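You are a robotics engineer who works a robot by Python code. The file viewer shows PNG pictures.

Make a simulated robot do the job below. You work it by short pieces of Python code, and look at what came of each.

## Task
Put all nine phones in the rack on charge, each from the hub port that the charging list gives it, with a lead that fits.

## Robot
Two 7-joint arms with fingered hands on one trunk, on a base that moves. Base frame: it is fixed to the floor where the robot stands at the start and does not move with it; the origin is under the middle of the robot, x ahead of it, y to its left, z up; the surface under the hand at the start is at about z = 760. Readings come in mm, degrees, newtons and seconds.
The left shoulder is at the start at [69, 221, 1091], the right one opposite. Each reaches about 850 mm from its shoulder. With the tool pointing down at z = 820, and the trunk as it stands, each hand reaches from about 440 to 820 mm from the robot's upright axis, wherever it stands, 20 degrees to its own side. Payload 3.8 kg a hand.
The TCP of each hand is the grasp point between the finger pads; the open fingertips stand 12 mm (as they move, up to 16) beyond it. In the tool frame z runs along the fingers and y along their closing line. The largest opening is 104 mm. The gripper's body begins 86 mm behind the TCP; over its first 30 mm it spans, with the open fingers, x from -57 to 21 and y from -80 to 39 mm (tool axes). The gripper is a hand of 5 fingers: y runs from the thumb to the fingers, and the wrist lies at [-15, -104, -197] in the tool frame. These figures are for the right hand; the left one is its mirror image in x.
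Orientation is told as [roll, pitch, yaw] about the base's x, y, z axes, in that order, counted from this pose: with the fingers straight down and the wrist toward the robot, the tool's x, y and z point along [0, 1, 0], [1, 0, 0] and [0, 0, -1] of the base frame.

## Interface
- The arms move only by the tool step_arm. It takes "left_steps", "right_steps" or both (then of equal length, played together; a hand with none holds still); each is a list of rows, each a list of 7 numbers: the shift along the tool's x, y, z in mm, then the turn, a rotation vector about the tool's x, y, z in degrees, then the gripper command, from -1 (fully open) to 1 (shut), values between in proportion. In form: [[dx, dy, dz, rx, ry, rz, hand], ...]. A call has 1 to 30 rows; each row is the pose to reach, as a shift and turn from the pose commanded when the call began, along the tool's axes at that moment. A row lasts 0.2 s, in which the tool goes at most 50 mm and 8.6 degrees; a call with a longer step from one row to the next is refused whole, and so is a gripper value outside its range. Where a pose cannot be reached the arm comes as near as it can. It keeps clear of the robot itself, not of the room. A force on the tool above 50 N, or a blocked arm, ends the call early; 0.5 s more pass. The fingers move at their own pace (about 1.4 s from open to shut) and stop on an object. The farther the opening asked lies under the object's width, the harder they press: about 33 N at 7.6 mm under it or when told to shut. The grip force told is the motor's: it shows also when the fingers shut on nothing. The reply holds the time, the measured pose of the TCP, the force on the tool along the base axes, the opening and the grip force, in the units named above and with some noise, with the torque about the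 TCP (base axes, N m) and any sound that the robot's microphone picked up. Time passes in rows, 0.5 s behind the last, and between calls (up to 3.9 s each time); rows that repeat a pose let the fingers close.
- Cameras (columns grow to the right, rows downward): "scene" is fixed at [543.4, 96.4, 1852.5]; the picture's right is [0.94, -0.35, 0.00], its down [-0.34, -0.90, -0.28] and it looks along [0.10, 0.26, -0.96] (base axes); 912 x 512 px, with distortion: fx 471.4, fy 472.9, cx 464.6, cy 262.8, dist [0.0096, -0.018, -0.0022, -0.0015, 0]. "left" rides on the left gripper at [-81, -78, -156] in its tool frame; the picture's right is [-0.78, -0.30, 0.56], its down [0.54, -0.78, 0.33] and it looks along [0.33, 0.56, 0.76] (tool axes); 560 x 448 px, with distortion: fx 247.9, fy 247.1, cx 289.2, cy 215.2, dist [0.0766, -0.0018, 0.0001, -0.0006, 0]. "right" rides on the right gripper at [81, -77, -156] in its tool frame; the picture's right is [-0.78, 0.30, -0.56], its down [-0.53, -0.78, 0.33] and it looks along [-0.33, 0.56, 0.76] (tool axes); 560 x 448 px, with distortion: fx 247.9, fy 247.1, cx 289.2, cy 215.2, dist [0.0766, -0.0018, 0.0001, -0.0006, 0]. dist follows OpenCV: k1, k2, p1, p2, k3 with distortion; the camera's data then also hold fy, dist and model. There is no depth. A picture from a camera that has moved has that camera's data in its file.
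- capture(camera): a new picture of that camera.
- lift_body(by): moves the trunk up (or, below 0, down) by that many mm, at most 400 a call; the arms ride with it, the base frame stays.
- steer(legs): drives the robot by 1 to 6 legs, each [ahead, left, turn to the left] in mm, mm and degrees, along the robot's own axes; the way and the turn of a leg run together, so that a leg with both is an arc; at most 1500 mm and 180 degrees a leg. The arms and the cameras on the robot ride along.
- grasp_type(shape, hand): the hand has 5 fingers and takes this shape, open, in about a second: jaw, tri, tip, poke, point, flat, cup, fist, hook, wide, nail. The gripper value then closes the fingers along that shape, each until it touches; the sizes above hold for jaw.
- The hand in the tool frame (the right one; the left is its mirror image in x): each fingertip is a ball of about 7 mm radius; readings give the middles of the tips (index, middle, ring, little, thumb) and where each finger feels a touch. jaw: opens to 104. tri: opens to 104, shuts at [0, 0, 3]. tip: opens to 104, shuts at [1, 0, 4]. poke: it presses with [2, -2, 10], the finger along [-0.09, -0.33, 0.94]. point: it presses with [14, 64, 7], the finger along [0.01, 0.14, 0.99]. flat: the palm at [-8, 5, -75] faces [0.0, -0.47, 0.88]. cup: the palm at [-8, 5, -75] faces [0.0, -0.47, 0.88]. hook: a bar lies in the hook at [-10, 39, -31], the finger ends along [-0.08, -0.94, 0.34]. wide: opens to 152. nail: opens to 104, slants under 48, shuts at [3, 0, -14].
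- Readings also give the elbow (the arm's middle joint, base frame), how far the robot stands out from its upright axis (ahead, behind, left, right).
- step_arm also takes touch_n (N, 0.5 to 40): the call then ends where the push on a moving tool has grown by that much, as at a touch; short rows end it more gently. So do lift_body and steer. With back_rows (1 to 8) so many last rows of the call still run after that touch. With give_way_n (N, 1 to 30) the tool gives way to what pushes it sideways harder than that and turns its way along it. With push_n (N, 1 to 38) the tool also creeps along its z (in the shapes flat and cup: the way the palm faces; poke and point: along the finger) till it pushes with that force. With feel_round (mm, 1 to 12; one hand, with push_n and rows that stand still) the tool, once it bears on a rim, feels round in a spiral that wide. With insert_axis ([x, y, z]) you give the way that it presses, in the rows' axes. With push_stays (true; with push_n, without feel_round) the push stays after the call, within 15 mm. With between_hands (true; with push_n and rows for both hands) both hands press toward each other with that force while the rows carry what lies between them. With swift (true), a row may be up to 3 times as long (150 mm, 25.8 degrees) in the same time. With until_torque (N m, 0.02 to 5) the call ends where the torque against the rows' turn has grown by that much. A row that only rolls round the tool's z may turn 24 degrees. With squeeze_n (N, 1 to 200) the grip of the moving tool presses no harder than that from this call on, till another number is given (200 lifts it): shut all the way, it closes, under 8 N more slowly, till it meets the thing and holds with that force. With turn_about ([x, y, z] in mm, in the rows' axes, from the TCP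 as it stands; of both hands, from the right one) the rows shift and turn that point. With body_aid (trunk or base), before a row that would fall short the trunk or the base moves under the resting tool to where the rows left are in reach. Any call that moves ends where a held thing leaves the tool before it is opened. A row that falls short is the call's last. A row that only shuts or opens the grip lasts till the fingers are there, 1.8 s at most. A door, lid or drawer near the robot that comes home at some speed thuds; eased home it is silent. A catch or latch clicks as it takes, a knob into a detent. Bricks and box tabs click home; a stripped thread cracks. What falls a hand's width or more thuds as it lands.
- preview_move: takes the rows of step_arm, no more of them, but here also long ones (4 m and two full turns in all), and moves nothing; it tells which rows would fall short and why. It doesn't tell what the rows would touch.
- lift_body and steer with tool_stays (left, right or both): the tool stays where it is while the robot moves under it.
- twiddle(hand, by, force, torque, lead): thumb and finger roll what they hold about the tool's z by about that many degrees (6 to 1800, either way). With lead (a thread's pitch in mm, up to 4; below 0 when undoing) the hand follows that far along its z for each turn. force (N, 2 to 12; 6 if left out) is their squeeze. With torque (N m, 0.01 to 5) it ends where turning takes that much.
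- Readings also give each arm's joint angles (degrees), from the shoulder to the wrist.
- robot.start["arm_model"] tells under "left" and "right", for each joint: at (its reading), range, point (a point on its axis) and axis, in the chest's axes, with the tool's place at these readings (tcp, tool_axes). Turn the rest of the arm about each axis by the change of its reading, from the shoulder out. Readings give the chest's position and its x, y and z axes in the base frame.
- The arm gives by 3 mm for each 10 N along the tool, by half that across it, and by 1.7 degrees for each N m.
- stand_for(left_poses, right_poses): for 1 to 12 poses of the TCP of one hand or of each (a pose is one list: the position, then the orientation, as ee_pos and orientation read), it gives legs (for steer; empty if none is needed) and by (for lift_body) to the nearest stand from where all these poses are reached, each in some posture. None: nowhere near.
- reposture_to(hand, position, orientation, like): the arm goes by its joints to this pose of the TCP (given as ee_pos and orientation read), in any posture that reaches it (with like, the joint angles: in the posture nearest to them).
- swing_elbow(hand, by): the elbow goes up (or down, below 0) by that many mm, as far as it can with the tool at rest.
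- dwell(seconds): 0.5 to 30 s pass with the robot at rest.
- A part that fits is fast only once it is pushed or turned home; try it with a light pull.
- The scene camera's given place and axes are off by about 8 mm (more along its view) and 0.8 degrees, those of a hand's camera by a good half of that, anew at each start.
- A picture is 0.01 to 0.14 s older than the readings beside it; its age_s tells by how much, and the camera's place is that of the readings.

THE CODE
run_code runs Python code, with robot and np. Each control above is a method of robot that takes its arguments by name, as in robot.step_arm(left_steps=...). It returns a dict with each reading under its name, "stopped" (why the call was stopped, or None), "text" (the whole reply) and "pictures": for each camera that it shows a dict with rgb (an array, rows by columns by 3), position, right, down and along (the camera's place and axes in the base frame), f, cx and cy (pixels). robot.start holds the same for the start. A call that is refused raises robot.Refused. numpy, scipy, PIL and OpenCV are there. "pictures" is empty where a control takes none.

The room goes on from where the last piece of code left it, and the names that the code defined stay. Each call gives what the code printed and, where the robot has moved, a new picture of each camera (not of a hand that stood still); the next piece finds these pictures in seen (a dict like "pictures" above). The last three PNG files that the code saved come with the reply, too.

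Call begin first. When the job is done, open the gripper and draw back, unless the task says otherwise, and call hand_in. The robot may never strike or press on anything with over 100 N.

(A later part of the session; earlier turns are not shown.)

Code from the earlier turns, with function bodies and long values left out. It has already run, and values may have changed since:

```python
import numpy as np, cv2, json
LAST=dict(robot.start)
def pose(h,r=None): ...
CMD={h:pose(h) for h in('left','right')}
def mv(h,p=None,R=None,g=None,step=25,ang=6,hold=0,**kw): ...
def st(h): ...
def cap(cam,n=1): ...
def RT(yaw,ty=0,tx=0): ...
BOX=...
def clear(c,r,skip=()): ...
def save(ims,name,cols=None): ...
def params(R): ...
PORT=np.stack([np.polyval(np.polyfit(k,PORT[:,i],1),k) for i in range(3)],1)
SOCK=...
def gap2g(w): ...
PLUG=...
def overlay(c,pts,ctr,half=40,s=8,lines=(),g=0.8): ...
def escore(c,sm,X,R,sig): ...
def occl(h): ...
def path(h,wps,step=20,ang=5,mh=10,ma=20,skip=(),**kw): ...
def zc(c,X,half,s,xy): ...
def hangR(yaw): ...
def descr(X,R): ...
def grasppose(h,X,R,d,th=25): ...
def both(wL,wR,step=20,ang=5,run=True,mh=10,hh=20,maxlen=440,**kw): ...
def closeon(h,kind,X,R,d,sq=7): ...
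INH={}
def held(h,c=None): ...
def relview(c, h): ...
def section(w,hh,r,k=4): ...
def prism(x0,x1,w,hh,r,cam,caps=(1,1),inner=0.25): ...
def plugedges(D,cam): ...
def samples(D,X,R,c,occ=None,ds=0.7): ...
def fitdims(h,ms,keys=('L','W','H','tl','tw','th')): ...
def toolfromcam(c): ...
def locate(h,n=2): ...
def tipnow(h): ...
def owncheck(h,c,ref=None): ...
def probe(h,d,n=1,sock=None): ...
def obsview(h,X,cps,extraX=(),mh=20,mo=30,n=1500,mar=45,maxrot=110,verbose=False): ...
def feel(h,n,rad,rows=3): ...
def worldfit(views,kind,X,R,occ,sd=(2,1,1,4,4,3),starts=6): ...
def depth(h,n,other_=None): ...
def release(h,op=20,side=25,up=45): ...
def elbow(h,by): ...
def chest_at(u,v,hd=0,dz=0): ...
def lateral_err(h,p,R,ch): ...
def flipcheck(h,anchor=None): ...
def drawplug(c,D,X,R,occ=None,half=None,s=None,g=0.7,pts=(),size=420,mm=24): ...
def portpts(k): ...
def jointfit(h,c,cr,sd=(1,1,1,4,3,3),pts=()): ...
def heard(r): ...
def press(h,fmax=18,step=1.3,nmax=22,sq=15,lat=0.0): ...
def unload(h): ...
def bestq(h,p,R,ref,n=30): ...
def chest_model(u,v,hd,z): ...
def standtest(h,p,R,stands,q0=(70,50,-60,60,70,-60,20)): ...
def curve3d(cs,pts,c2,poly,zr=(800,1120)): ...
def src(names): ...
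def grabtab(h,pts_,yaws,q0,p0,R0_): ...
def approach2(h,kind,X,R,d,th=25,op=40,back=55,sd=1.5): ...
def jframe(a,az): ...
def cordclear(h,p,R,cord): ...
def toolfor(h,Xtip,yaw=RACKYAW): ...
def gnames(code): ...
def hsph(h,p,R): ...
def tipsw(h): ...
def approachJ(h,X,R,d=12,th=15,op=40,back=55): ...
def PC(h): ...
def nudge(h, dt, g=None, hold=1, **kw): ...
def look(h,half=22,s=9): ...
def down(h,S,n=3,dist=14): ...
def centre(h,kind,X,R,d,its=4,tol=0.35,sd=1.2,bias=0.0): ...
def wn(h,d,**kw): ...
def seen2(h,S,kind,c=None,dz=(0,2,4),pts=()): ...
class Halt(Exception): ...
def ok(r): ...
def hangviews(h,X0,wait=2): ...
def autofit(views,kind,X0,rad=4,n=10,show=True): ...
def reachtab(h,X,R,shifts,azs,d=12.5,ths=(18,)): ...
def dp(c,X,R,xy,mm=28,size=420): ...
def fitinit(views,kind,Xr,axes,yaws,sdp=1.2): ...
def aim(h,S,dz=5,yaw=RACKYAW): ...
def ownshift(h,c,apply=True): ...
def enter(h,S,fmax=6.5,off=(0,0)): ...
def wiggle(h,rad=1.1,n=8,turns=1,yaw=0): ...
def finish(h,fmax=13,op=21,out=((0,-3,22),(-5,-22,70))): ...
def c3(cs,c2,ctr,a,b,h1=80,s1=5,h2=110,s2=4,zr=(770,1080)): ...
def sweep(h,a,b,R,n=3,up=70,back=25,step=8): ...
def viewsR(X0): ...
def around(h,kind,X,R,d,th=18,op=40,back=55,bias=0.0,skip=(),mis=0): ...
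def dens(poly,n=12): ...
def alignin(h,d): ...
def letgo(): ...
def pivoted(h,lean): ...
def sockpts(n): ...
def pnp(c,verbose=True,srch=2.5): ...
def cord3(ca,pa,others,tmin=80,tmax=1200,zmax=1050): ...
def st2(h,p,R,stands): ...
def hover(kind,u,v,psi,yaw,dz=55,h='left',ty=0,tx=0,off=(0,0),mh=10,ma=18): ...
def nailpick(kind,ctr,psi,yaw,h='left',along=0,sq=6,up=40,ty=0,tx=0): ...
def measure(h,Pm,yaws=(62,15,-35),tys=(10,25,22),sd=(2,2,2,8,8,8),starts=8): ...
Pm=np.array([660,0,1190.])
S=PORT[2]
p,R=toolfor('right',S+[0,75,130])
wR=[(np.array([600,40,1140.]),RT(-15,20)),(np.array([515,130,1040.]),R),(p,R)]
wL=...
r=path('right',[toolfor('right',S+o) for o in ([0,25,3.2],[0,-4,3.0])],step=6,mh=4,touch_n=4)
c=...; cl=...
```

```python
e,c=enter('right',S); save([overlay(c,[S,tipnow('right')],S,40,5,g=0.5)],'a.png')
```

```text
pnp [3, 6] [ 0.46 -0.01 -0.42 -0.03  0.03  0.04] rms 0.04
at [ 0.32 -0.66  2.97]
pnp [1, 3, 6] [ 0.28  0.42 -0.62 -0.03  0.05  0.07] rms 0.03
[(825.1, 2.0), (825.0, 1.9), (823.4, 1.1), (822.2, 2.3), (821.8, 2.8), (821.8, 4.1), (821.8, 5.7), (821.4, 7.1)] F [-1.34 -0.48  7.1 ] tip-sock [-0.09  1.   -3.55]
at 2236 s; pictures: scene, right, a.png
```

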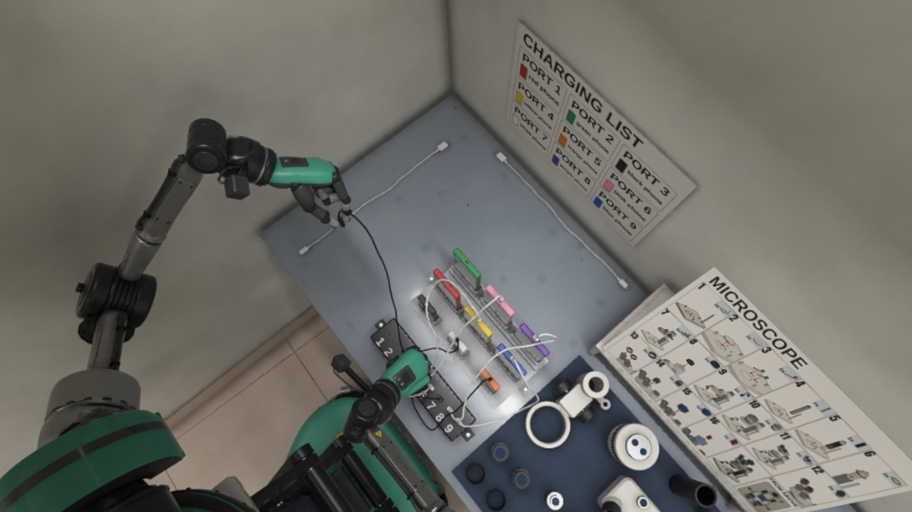

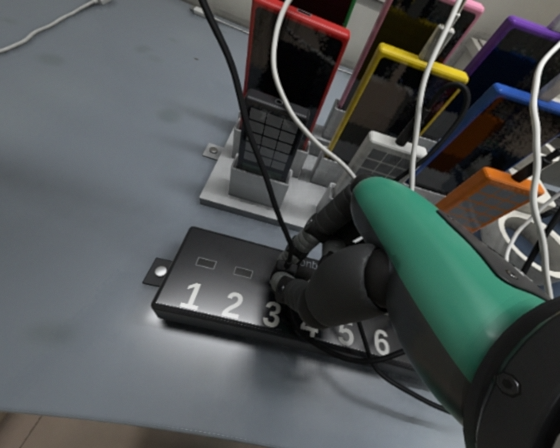

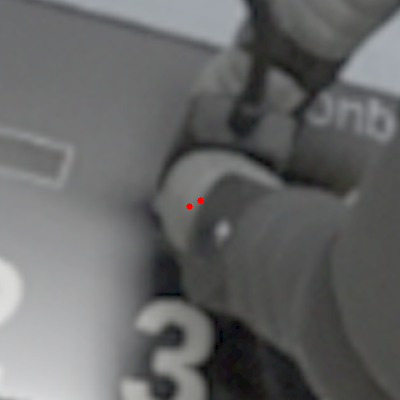

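```python
wn('right',[0,-0.7,0],hold=1)
sn=press('right',fmax=15,sq=15,step=1.5); c=locate('right'); print(tipnow('right')-S); save([overlay(c,[S,tipnow('right')],S,40,5,g=0.5)],'a.png')
```

```text
[(819.2, 6.8), (819.0, 8.8), (818.7, 12.3), (818.4, 12.9), (817.8, 13.9), (814.5, 11.1, 'heard: snap')] F [-0.69 -1.03 11.1 ] tips [1.1, 3.4, 3.9] [0.0, -12.2, 3.7] None
pnp [1, 2, 3, 6] [-0.02 -0.01 -0.32  0.01 -0.   -0.01] rms 0.04
[-0.    0.78 -9.65]
at 2241 s; pictures: scene, right, a.png
```

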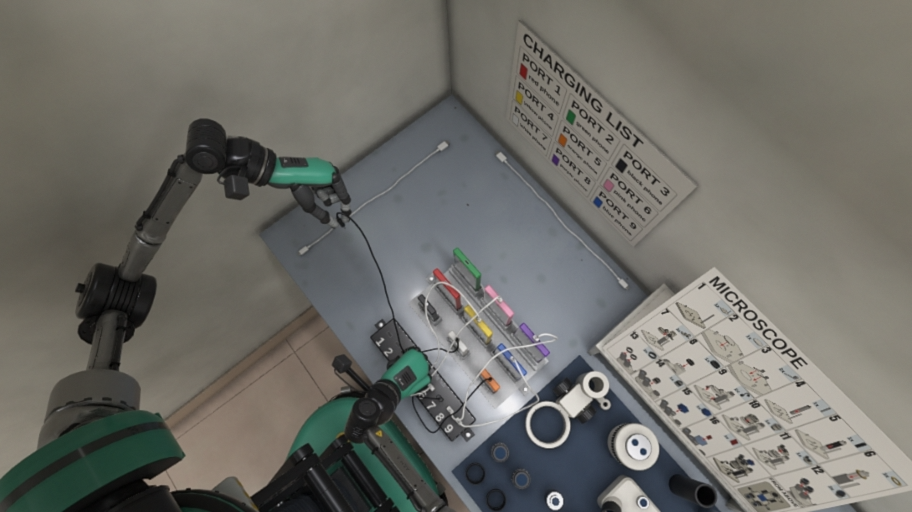

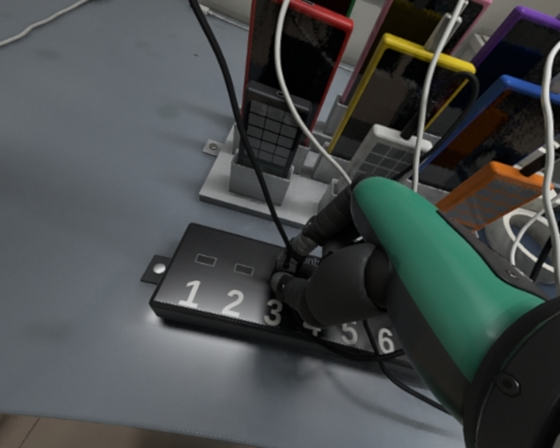

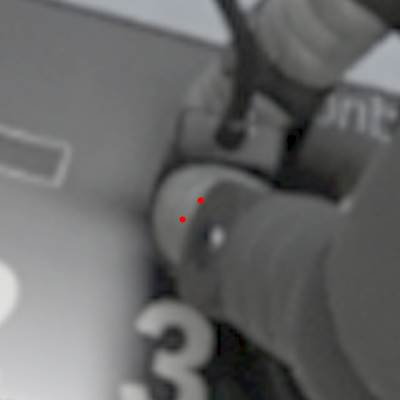

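```python
r=finish('right',fmax=11,out=((0,-1,22),(-5,-6,70),(-12,-18,150))); BOX['p3']=([501,75,760],[511,91,828]); st('right'); st('left')
c=cap('right',2); save([overlay(c,[],S+[0,0,15],70,4,g=0.6)],'a.png')
```

```text
last push [-0.69 -1.03 11.1 ]
F [0.23 0.34 0.8 ]
retreat None [-0.22 -0.03  0.1 ]
right p [495.29  62.29 965.2 ] F [-0.22 -0.03  0.1 ] gap 20.0 gf 0.0 tips [0.1, 18.1, 4.1] [-0.2, -19.4, 3.5] q [82, 18, -92, 118, 33, -86, 116] elb [ 401. -336. 1146.]
left p [ 570.44  288.81 1099.7 ] F [-0.36  0.77 -0.2 ] gap 6.6 gf 2.8 tips [-0.8, 10.0, 4.2] [0.6, -9.1, 2.5] q [30, 60, 6, 99, 90, -85, 14] elb [ 209.  422. 1090.]
at 2250 s; pictures: scene, right, a.png
```

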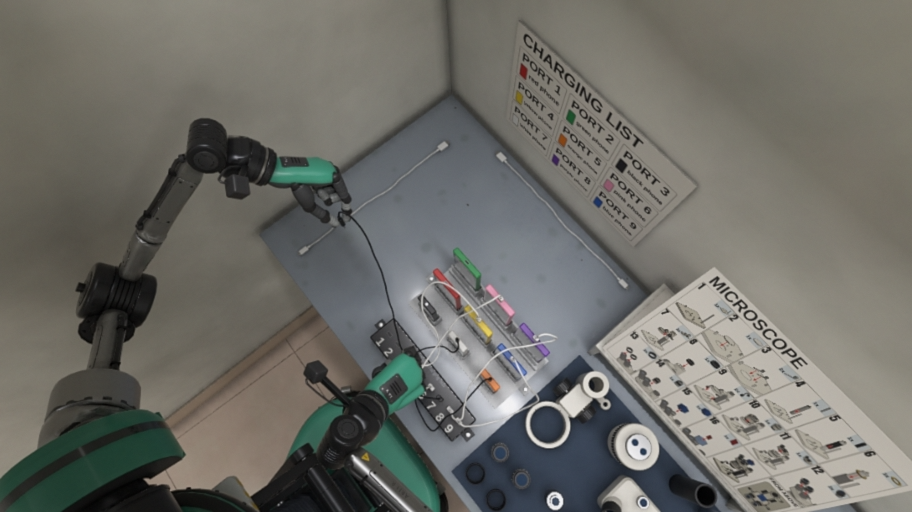

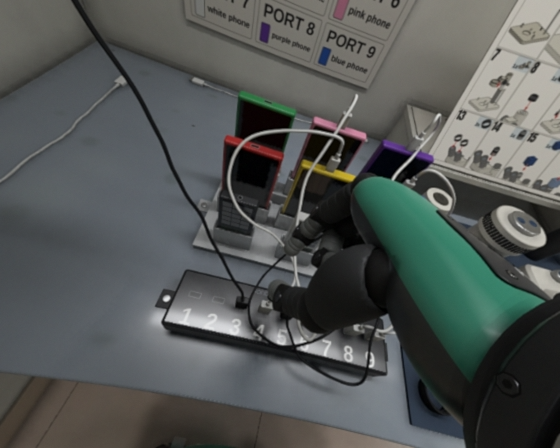

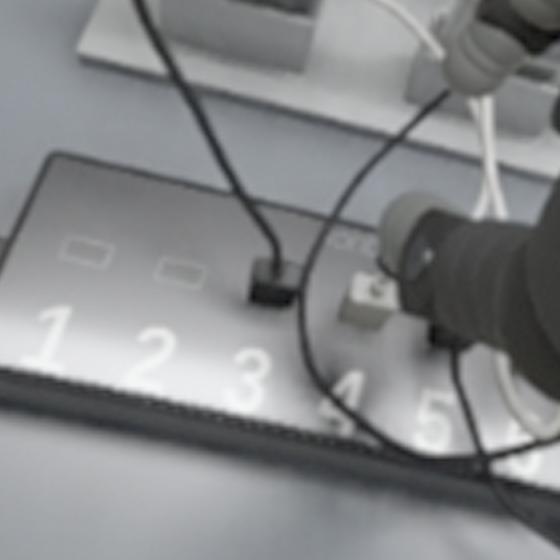

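```python
i0=look('left'); r=nudge('left',[0,0,0],g=1,hold=4,squeeze_n=7); i1=look('left'); save([i0,i1],'a.png'); st('left')
```

```text
6.6 2.8 [-0.8, 10.0, 4.2] [0.6, -9.1, 2.5] [[-2.0, 5.2, 3.8], None, None, None, [-1.4, -2.6, 3.4]] shift [-0.   -0.87  0.49]
6.6 3.5 [-0.8, 10.0, 4.2] [0.6, -9.1, 2.5] [[-0.7, 5.7, 3.4], None, None, None, [-0.7, -3.2, 4.3]] shift [-0.   -0.87  0.49]
left p [ 570.44  288.81 1099.6 ] F [-0.24  0.51 -0.9 ] gap 6.6 gf 3.5 tips [-0.8, 10.0, 4.2] [0.6, -9.1, 2.5] q [30, 60, 6, 99, 90, -85, 14] elb [ 209.  422. 1090.]
at 2252 s; pictures: scene, a.png
```

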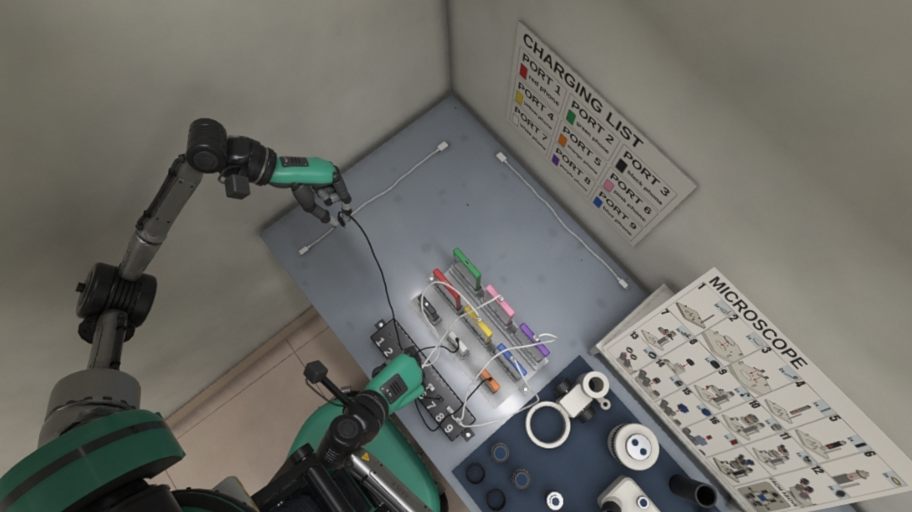

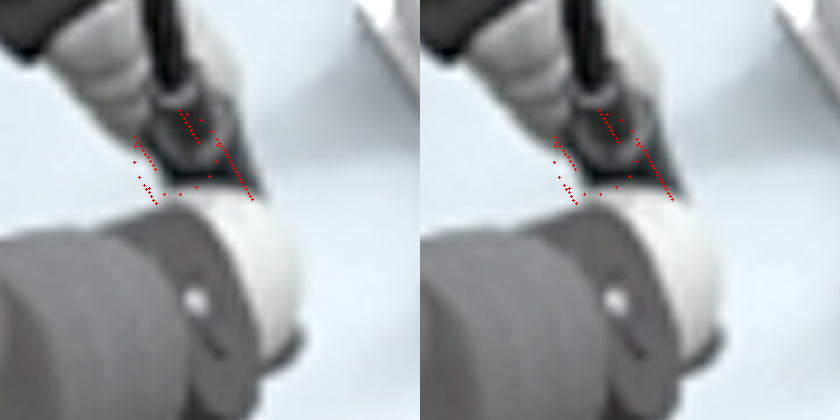

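```python
Pm=np.array([630,90,1110.])
ok(path('right',[(np.array([500,-30,1050.]),RT(10,15,-15)),(np.array([610,-80,1100.]),RT(20,0,-45)),(Pm+[61,-110,-25],RT(20,0,-60))],step=20,ang=6))
ok(both([(np.array([590,200,1095.]),RT(-30,-22)),(Pm,RT(-55,-12))],[CMD['right']],step=12,maxlen=999)); st('left')
measure('left',Pm); st('left')
```

```text
left p [ 590.02  199.91 1094.  ] F [0.35 0.09 0.4 ] gap 3.7 gf 3.2 tips [-0.8, 10.0, 4.2] [-0.1, -9.1, 2.3] q [49, 50, -14, 97, 85, -91, 4] elb [ 274.  388. 1088.]
fits [(-1288, [10.0, 0.2, 28.1]), (-1288, [10.0, 0.1, 28.2]), (-1287, [10.0, 0.1, 28.2])] delta [ 1.34 -1.57  1.6  -0.    1.94  6.87] offs [-0.23 -0.04  0.01 -0.13  0.15  0.29  0.37 -0.03  0.04]
tip [10.05  0.16 28.13] axis [ 0.47 -0.03  0.88] n [0.01 1.   0.03] pinch [-13.7    2.34  -0.62]
left p [ 629.5    88.58 1109.2 ] F [ 0.91 -0.43 -0.4 ] gap 4.8 gf 3.7 tips [-0.8, 10.0, 4.2] [-0.1, -9.1, 2.3] q [61, 34, -37, 114, 33, -107, 83] elb [ 345.  315. 1087.]
at 2265 s; pictures: scene, right, left, a.png
```

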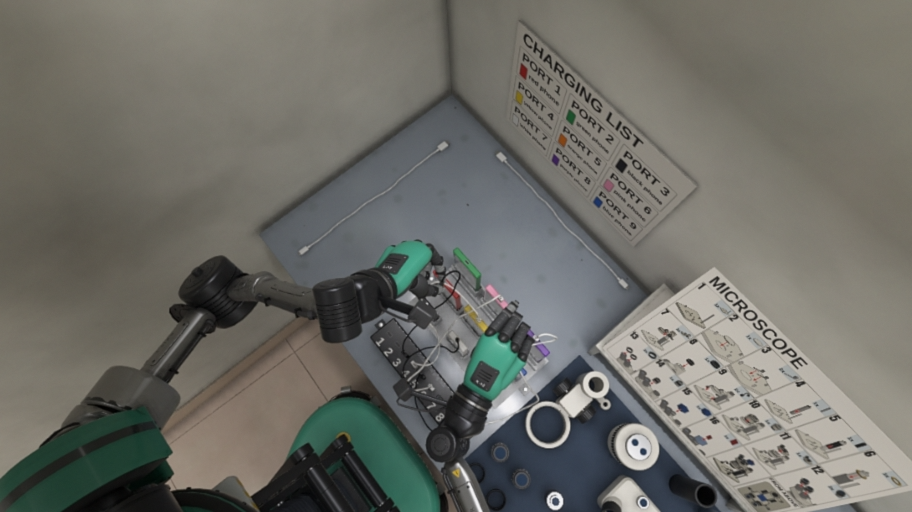

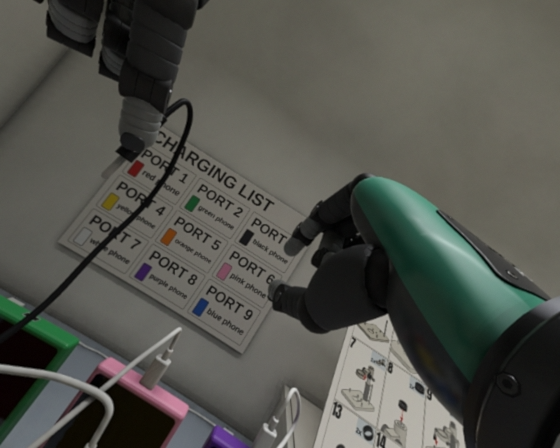

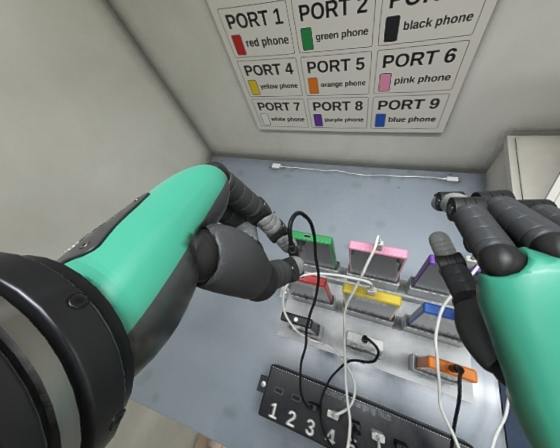

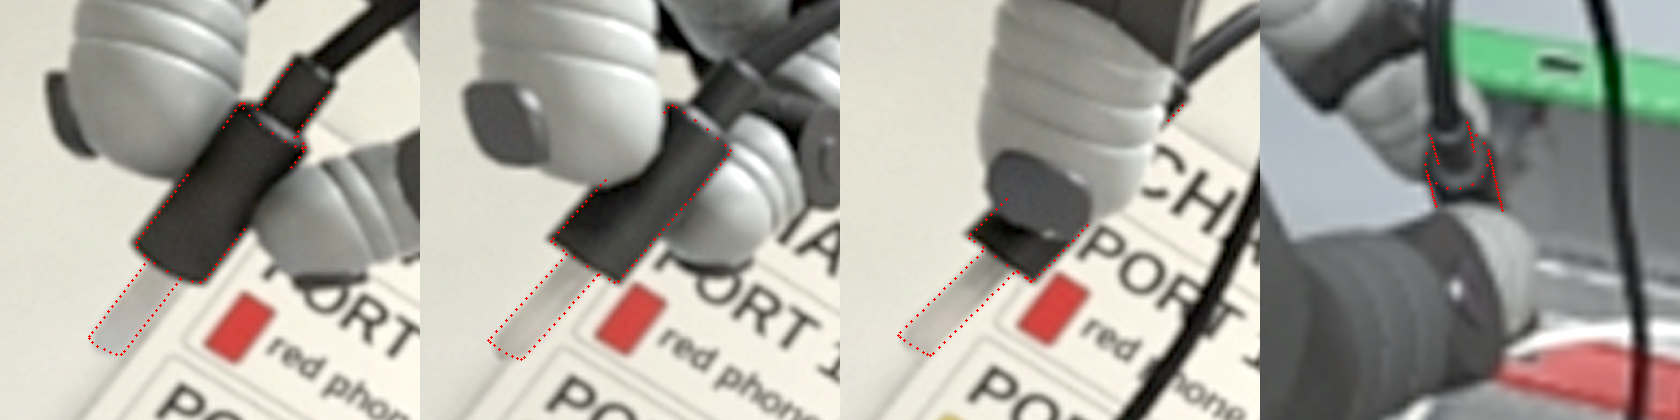

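```python
S=SOCK['black']
ok(path('right',[(np.array([600,-150,1130.]),RT(25,15,-25)),(np.array([560,-60,1110.]),RT(10,25,0))],step=22,ang=6))
ok(both([(np.array([600,220,1060.]),RT(10,-26))],[CMD['right']],step=12,maxlen=999)); st('left')
cl=cap('left',2); cr=cap('right',2); cs=cap('scene',2); Xc=S+[0,0,20]
save([overlay(c_,[S],Xc,h_,s_,g=0.7) for c_,h_,s_ in((cl,90,3),(cr,90,3),(cs,54,5))],'a.png')
```

```text
left p [ 600.58  221.09 1059.5 ] F [-0.56  0.2  -0.5 ] gap 5.9 gf 4.5 tips [-0.8, 10.0, 4.2] [0.5, -9.0, 2.5] q [30, 60, -8, 116, 65, -75, 48] elb [ 211.  419. 1082.]
at 2271 s; pictures: scene, right, left, a.png
```

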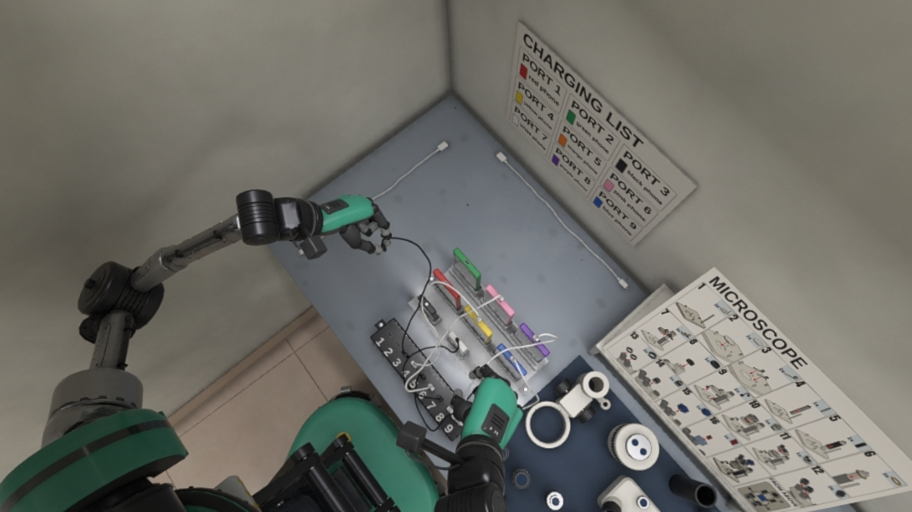

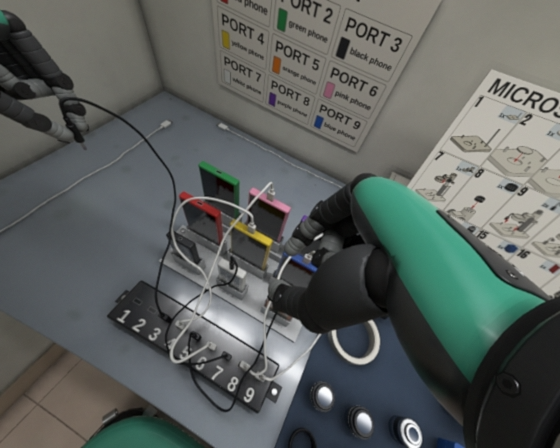

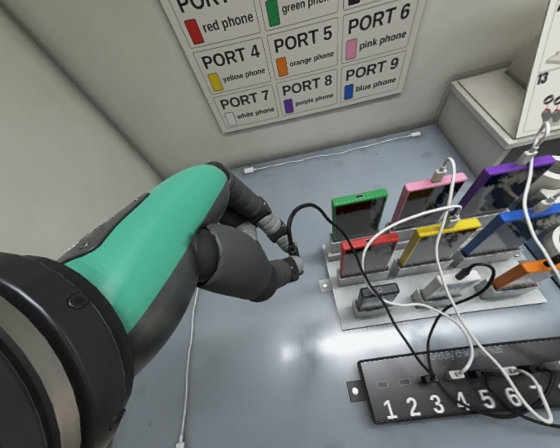

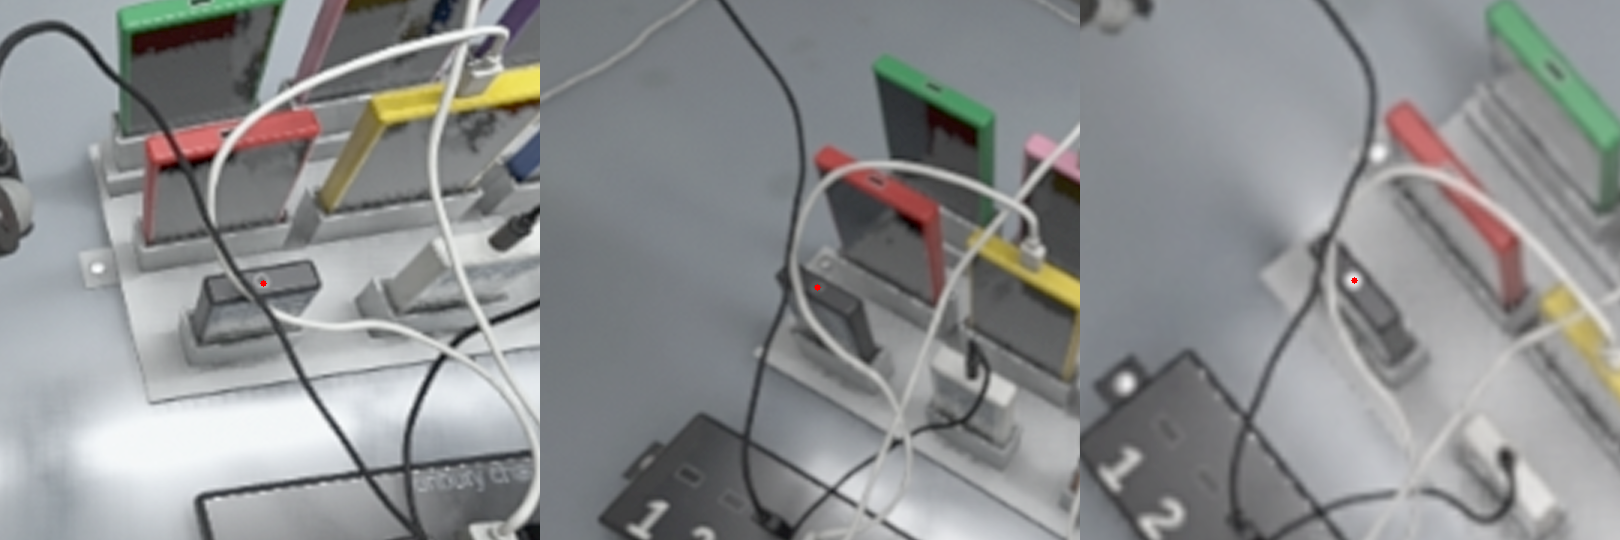

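```python
pl_=[zc(cl,Xc,90,3,x) for x in [(505,35),(440,38),(370,57),(300,88),(245,125),(218,165),(212,210),(225,260),(255,298),(300,320),(350,326),(410,332),(470,362),(520,415),(537,470)]]
pr_=[zc(cr,Xc,90,3,(x-540,y)) for x,y in [(1030,215),(990,188),(940,170),(880,163),(830,175),(803,210),(795,255),(805,305),(835,345),(875,375),(900,415),(908,460),(895,505)]]
ps_=[zc(cs,Xc,54,5,(x-1080,y)) for x,y in [(1615,350),(1565,275),(1510,220),(1450,180),(1400,171),(1360,190),(1337,235),(1330,290),(1345,345),(1380,395),(1405,440),(1415,500)]]
print(cord3(cl,pl_,[(cr,pr_),(cs,ps_)]).round())
for yaw in (0,10,18,26):
    o=[]
    for dz in (10,-13):
        p,R=toolfor('left',S+[0,0,dz],yaw); o.append(clear(*hsph('left',p,R),skip=('row1',)))
    print(yaw,p.round(1),params(R).round(1),o,clear(*hsph('left',p,R)))
```

```text
[[661.  29. 972.   1.]
 [663.  52. 976.   1.]
 [661.  77. 974.   1.]
 [662. 100. 957.   1.]
 [656. 123. 945.   1.]
 [644. 137. 936.   1.]
 [630. 142. 923.   1.]
 [614. 140. 903.   1.]
 [600. 129. 887.   1.]
 [591. 111. 877.   1.]
 [586.  91. 874.   0.]
 [582.  65. 863.   0.]
 [569.  42. 850.   0.]
 [548.  32. 847.  12.]
 [529.  32. 838.  22.]]
0 [604.9 127.8 902.5] [ -0.9 -27.8  -2.2] [(19.5, 'row2', 1), (10.3, 'row2', 2)] (8.7, 'row1', 0)
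10 [604.2 127.5 902.5] [  9.1 -27.8  -2.2] [(21.2, 'row2', 1), (13.9, 'row2', 2)] (8.3, 'row1', 0)
18 [603.7 127.2 902.5] [ 17.1 -27.8  -2.2] [(23.0, 'row2', 1), (17.3, 'row2', 2)] (7.9, 'row1', 0)
26 [603.2 126.8 902.5] [ 25.1 -27.8  -2.2] [(25.1, 'row2', 1), (21.3, 'row2', 2)] (7.4, 'row1', 0)
at 2271 s; pictures: none, as the robot has not moved
```

```python
ok(path('right',[(np.array([580,-200,1130.]),RT(30,15,-10))],step=22,ang=6))
w=[toolfor('left',S+[-5,40,110],15),toolfor('left',S+[0,5,60],15),toolfor('left',S+[0,0,14],15)]
r=path('left',w,step=9,mh=8,skip=('row1',),touch_n=4); print(r and r['stopped']); st('left')
if r is not None and not r['stopped']:
    c=aim('left',S,dz=6,yaw=15); ims=ownshift('left',c); cr=cap('right',3)
    p,R=CMD['left']; Xw,Rw=p+R@INH['left'][0],R@INH['left'][1]
    save(ims+[overlay(c,[S,tipnow('left')],S,40,5,g=0.6),overlay(cr,[S,tipnow('left')],S+[0,0,10],25,8,g=0.6)],'a.png')
```

```text
None
left p [602.   126.26 929.5 ] F [-0.08  0.67  0.4 ] gap 5.9 gf 4.4 tips [-0.8, 10.0, 4.2] [0.5, -9.0, 2.5] q [20, 48, -23, 120, 35, -63, 64] elb [ 203.  377. 1015.]
pnp ['green'] [-0.31 -0.07 -0.49  0.03 -0.01 -0.  ] rms 0.03
tip-sock [-0.98  0.69  5.37]
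own view: ref [-0.   -0.09  0.17  0.    0.   -0.  ] now [-0.    0.05  0.38  0.    0.   -0.  ]
at 2282 s; pictures: scene, right, left, a.png
```

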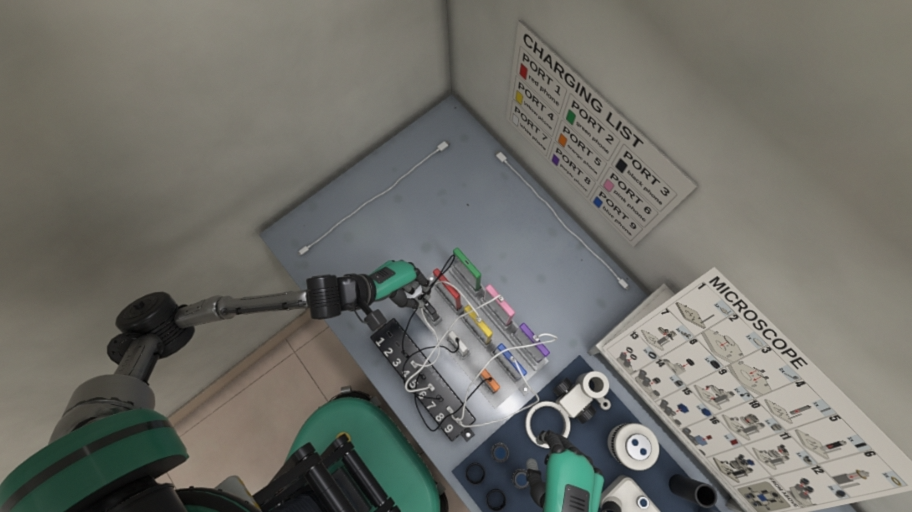

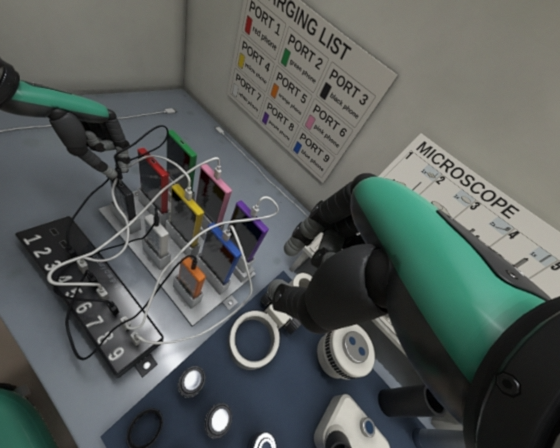

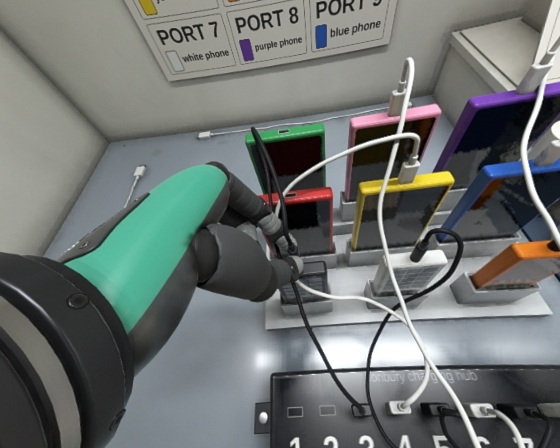

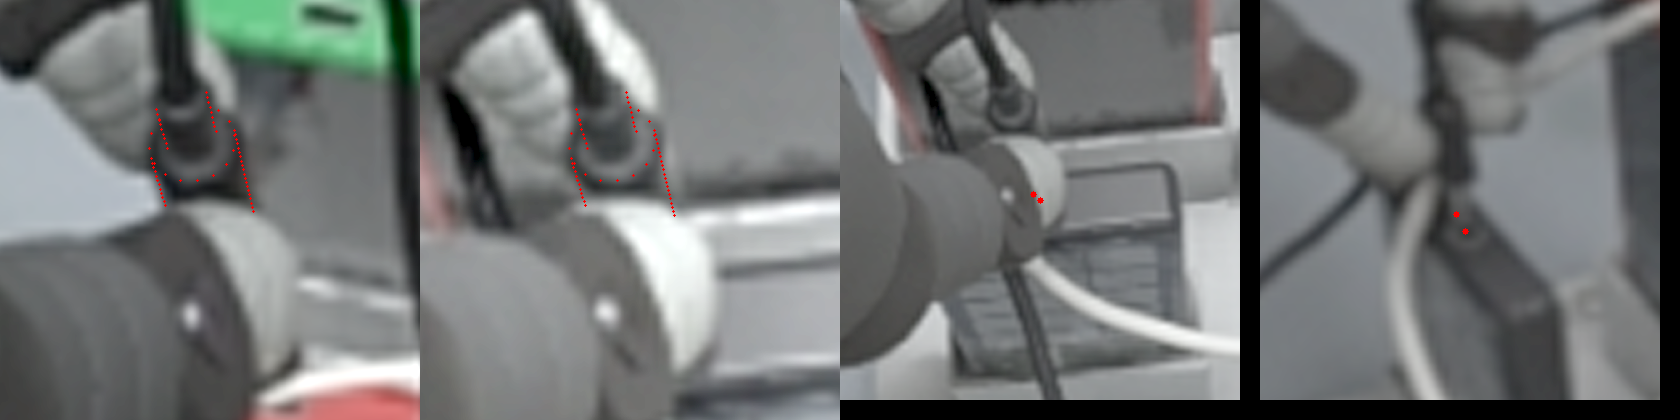

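```python
e,c=enter('left',S,fmax=4.2); cr=cap('right',3); st('left')
save([overlay(c,[S,tipnow('left')],S,40,5,g=0.6),overlay(cr,[S,tipnow('left')],S+[0,0,10],25,8,g=0.6)],'a.png')
```

```text
pnp ['green'] [-0.12 -0.33 -0.2   0.01 -0.02 -0.01] rms 0.02
at [ 0.47 -0.25  3.14]
pnp ['red', 'green'] [ 0.33  0.61  0.26 -0.01  0.02 -0.02] rms 0.11
[(917.8, 0.2), (916.6, -0.5), (915.7, 0.2), (913.9, 0.6), (912.8, 1.9), (913.2, 1.1), (910.3, 3.7), (910.0, 2.9), (909.4, 2.5), (907.0, 3.5), (906.8, 5.5)] F [0.17 0.47 5.5 ] tip-sock [ 0.28  0.48 -8.88]
left p [604.9  127.24 906.8 ] F [0.17 0.47 5.5 ] gap 3.9 gf 7.5 tips [-0.9, 9.3, 4.1] [-1.3, -8.4, 4.0] q [20, 48, -24, 117, 34, -60, 64] elb [ 198.  375. 1013.]
at 2290 s; pictures: scene, left, a.png
```

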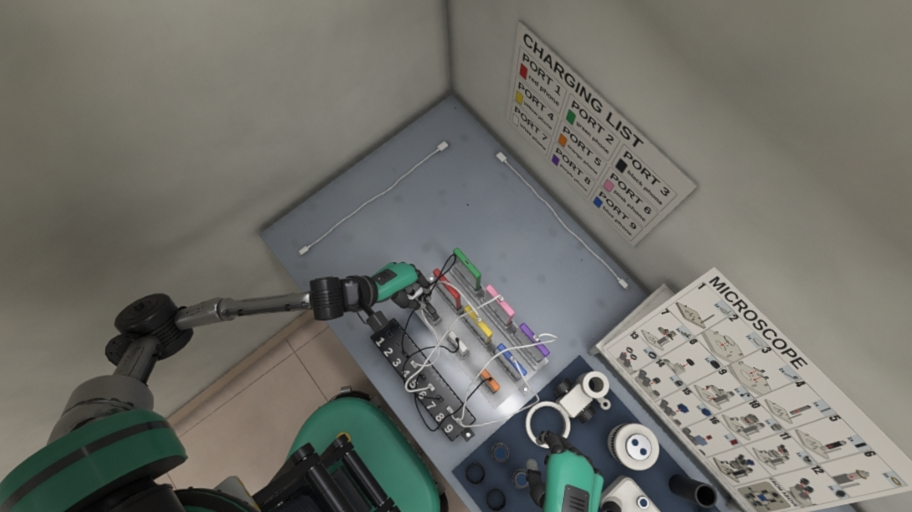

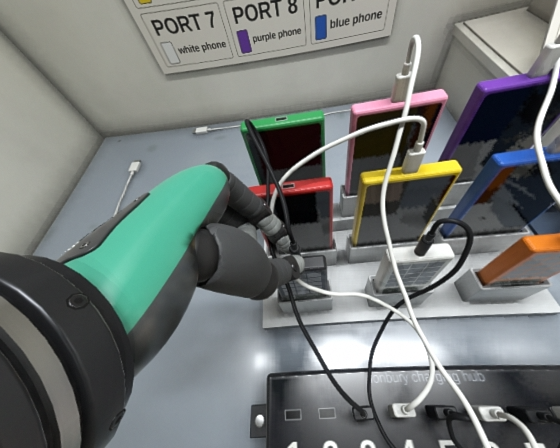

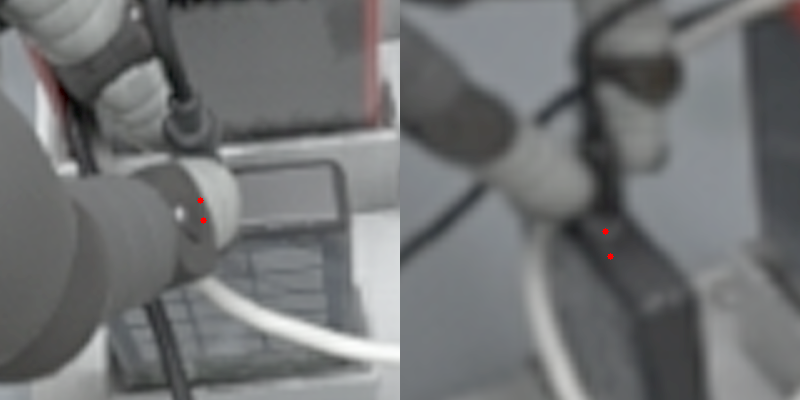

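```python
sn=press('left',fmax=13,sq=12,step=1.4,nmax=12); c=locate('left'); print(tipnow('left')-S); st('left'); cr=cap('right',3)
save([overlay(c,[S,tipnow('left')],S,40,5,g=0.6),overlay(cr,[S,tipnow('left')],S+[0,0,10],25,8,g=0.6)],'a.png')
```

```text
[(908.3, 6.0), (905.9, 7.4), (904.6, 8.1), (900.7, 4.1), (901.9, 4.2), (900.5, 3.5)] F [0.35 2.74 3.5 ] tips [-2.1, 3.3, 3.3] [5.0, 1.9, 2.0] stopped in row 2 (left hand): the held thing left the tool; the commanded pose is now the measured one
pnp ['green'] [-0.22 -0.08 -0.39  0.02 -0.01 -0.  ] rms 0.02
[  3.15   4.06 -14.89]
left p [607.45 131.11 900.5 ] F [0.35 2.74 3.5 ] gap 0.0 gf 12.0 tips [-2.1, 3.3, 3.3] [5.0, 1.9, 2.0] q [19, 48, -25, 116, 33, -59, 63] elb [ 201.  375. 1008.]
at 2296 s; pictures: scene, left, a.png
```

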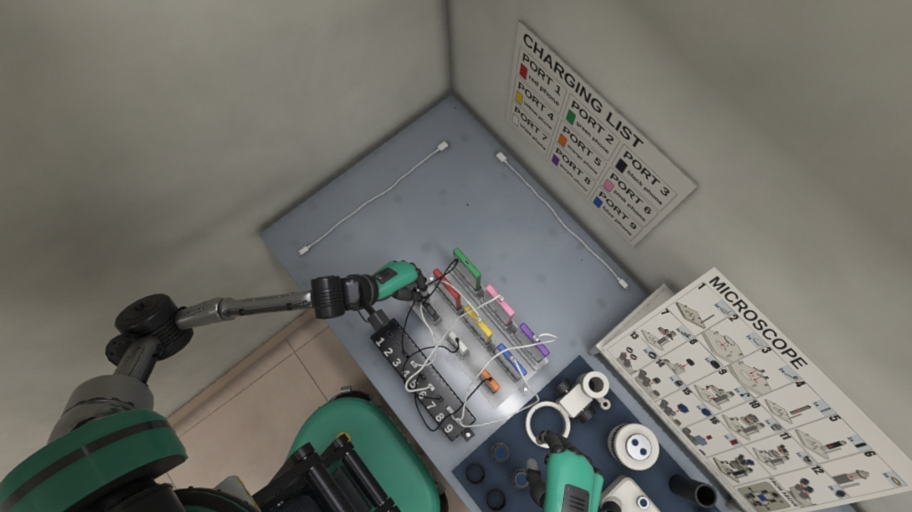

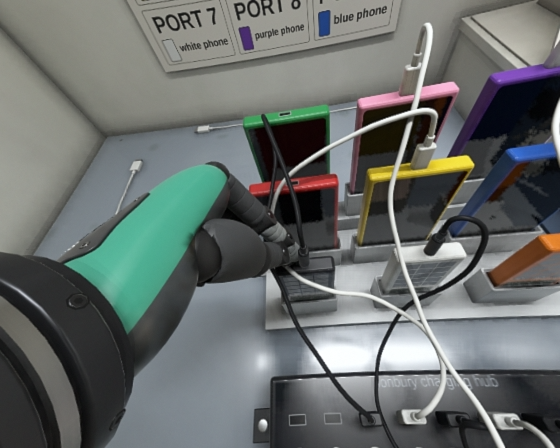

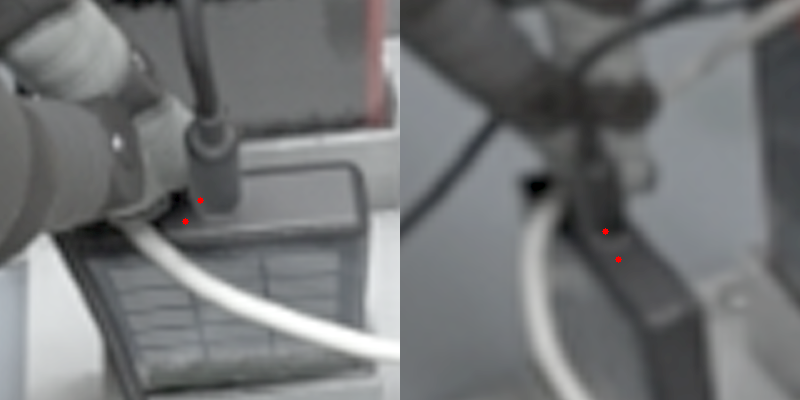

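```python
CMD['left']=pose('left'); wn('left',[0,5,3],hold=1); mv('left',g=gap2g(25),hold=4); st('left')
c=locate('left',3); cr=pnp(cap('right',3)); oc=occl('left'); out=[]
for z in (1,3,5,7):
    X1,R1,s_=worldfit([c,cr],'J',S+[0,0,z],hangR(15),oc,sd=(1.5,0.7,0.7,0,3,3),starts=3); out.append((sum(escore(v,samples(PLUG['J'],X1,R1,v,oc),X1,R1,0.7) for v in(c,cr)),X1,R1))
out.sort(key=lambda a:-a[0]); _,X1,R1=out[0]; print(descr(X1,R1),X1-S,[(round(a[0]),round(a[1][2]-S[2],1)) for a in out])
save([drawplug(v,PLUG['J'],X1,R1,oc) for v in(c,cr)],'a.png')
```

```text
left p [607.07 135.38 903.9 ] F [-1.18 -0.32  0.8 ] gap 23.5 gf 0.1 tips [-0.4, 20.9, 5.0] [0.9, -20.6, 2.7] q [19, 48, -24, 116, 34, -59, 63] elb [ 198.  381. 1015.]
pnp ['red', 'green'] [-1.51 -0.1  -0.13  0.02 -0.01  0.  ] rms 0.09
pnp ['green', 1, 2, 6, 7, 9] [ 0.01 -0.51 -0.25  0.03  0.13  0.07] rms 0.08
front [604.2 123.3 892.8] axis [-0.12 -0.02 -0.99] yaw 15.0 [-1.87 -0.24  6.82] [(226, np.float64(6.8)), (224, np.float64(6.4)), (221, np.float64(4.9)), (220, np.float64(5.6))]
at 2301 s; pictures: scene, left, a.png
```

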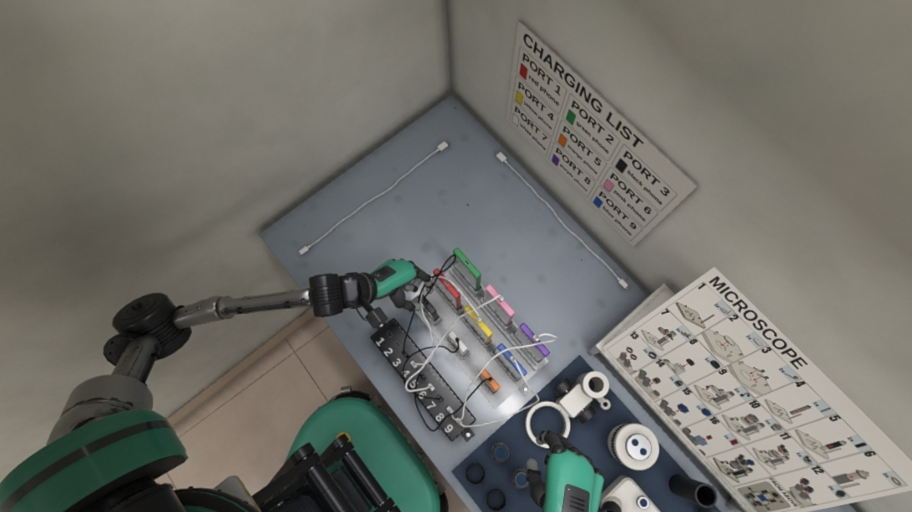

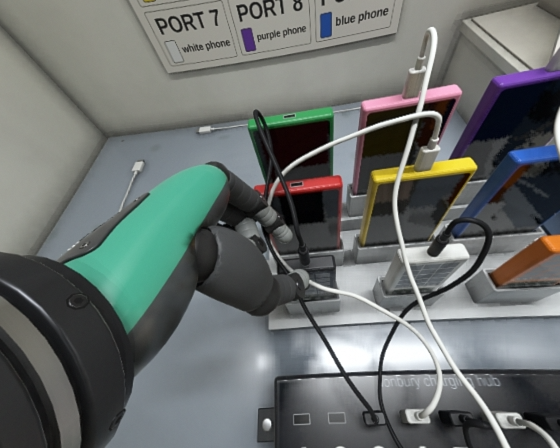

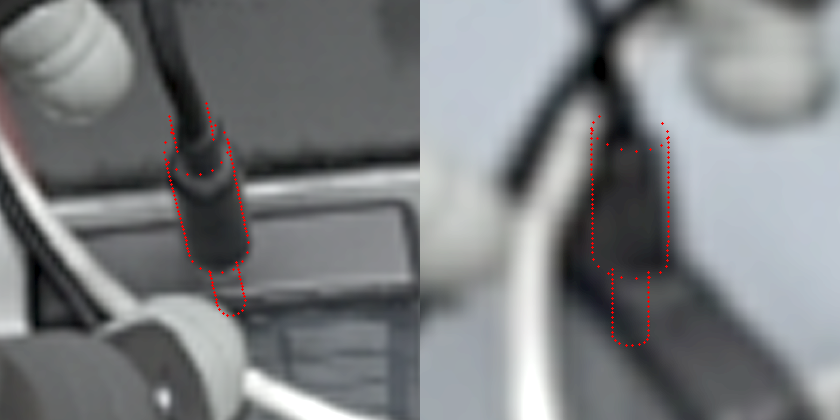

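```python
XJ=S+[0,0,3.5]; RJ=hangR(15); pg,Rg=grasppose('left',XJ,RJ,13,20); print(pg,params(Rg))
r=path('left',[(pg+[0,6,3],Rg),(pg,Rg)],step=4,ang=3,mh=2,skip=('row1',),touch_n=4); print(r and r['stopped']); c=locate('left',3)
ims=centre('left','J',XJ,RJ,13,bias=0.4,sd=0.6); c=locate('left',3); p,R=CMD['left']; print('pinch-socket',p+R@PC('left')-S); st('left')
save([ims[-1],overlay(cap('right',3),[p+R@PC('left')],S+[0,0,10],25,8,g=0.6)],'a.png')
```

```text
[606.19 124.69 905.6 ] [ 15. -20.   0.]
None
pnp ['red', 'green'] [-0.87 -0.24 -0.35  0.02 -0.02 -0.01] rms 0.05
off [ 1.   -1.31 -0.67] score 0.77
off [-0.01 -0.66 -0.17] score 0.86
off [-0.04  0.62  0.14] score 0.82
off [ 0.06  0.13 -0.14] score 0.86
pnp ['red', 'green'] [ 0.02  0.24 -0.3   0.02  0.01  0.  ] rms 0.05
pinch-socket [-0.05  0.26 16.97]
left p [605.5  125.96 906.2 ] F [-0.35 -0.09  0.  ] gap 26.9 gf 0.0 tips [0.4, 19.5, 3.9] [0.9, -20.6, 2.7] q [26, 45, -29, 116, 31, -71, 62] elb [ 227.  366. 1011.]
at 2305 s; pictures: scene, left, a.png
```

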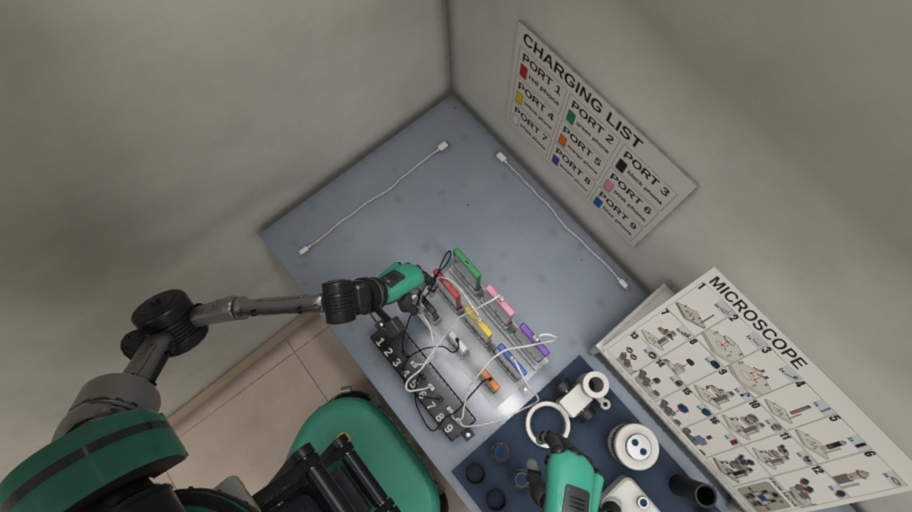

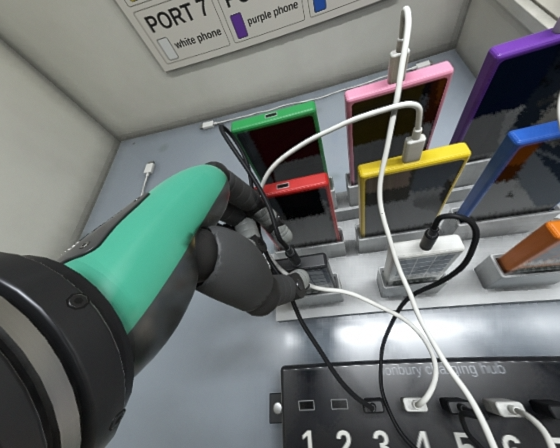

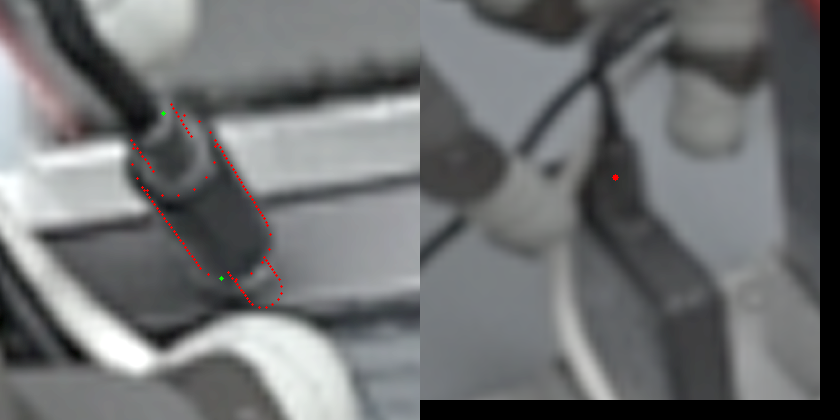

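```python
r=nudge('left',[0,0,0],g=1,hold=6,squeeze_n=8); i=look('left'); st('left'); save([i,overlay(cap('right',3),[],S+[0,0,10],25,8,g=0.6)],'a.png')
```

```text
6.0 8.0 [-2.5, 8.3, 4.4] [0.3, -10.2, 2.8] [[-1.4, 3.4, 5.1], None, None, None, [-0.5, -5.2, 2.5]] shift [-0.    0.03  1.06]
left p [605.5  125.96 906.1 ] F [0.08 0.82 0.5 ] gap 6.0 gf 8.0 tips [-2.5, 8.3, 4.4] [0.3, -10.2, 2.8] q [26, 45, -29, 116, 31, -71, 62] elb [ 227.  366. 1011.]
at 2307 s; pictures: scene, left, a.png
```

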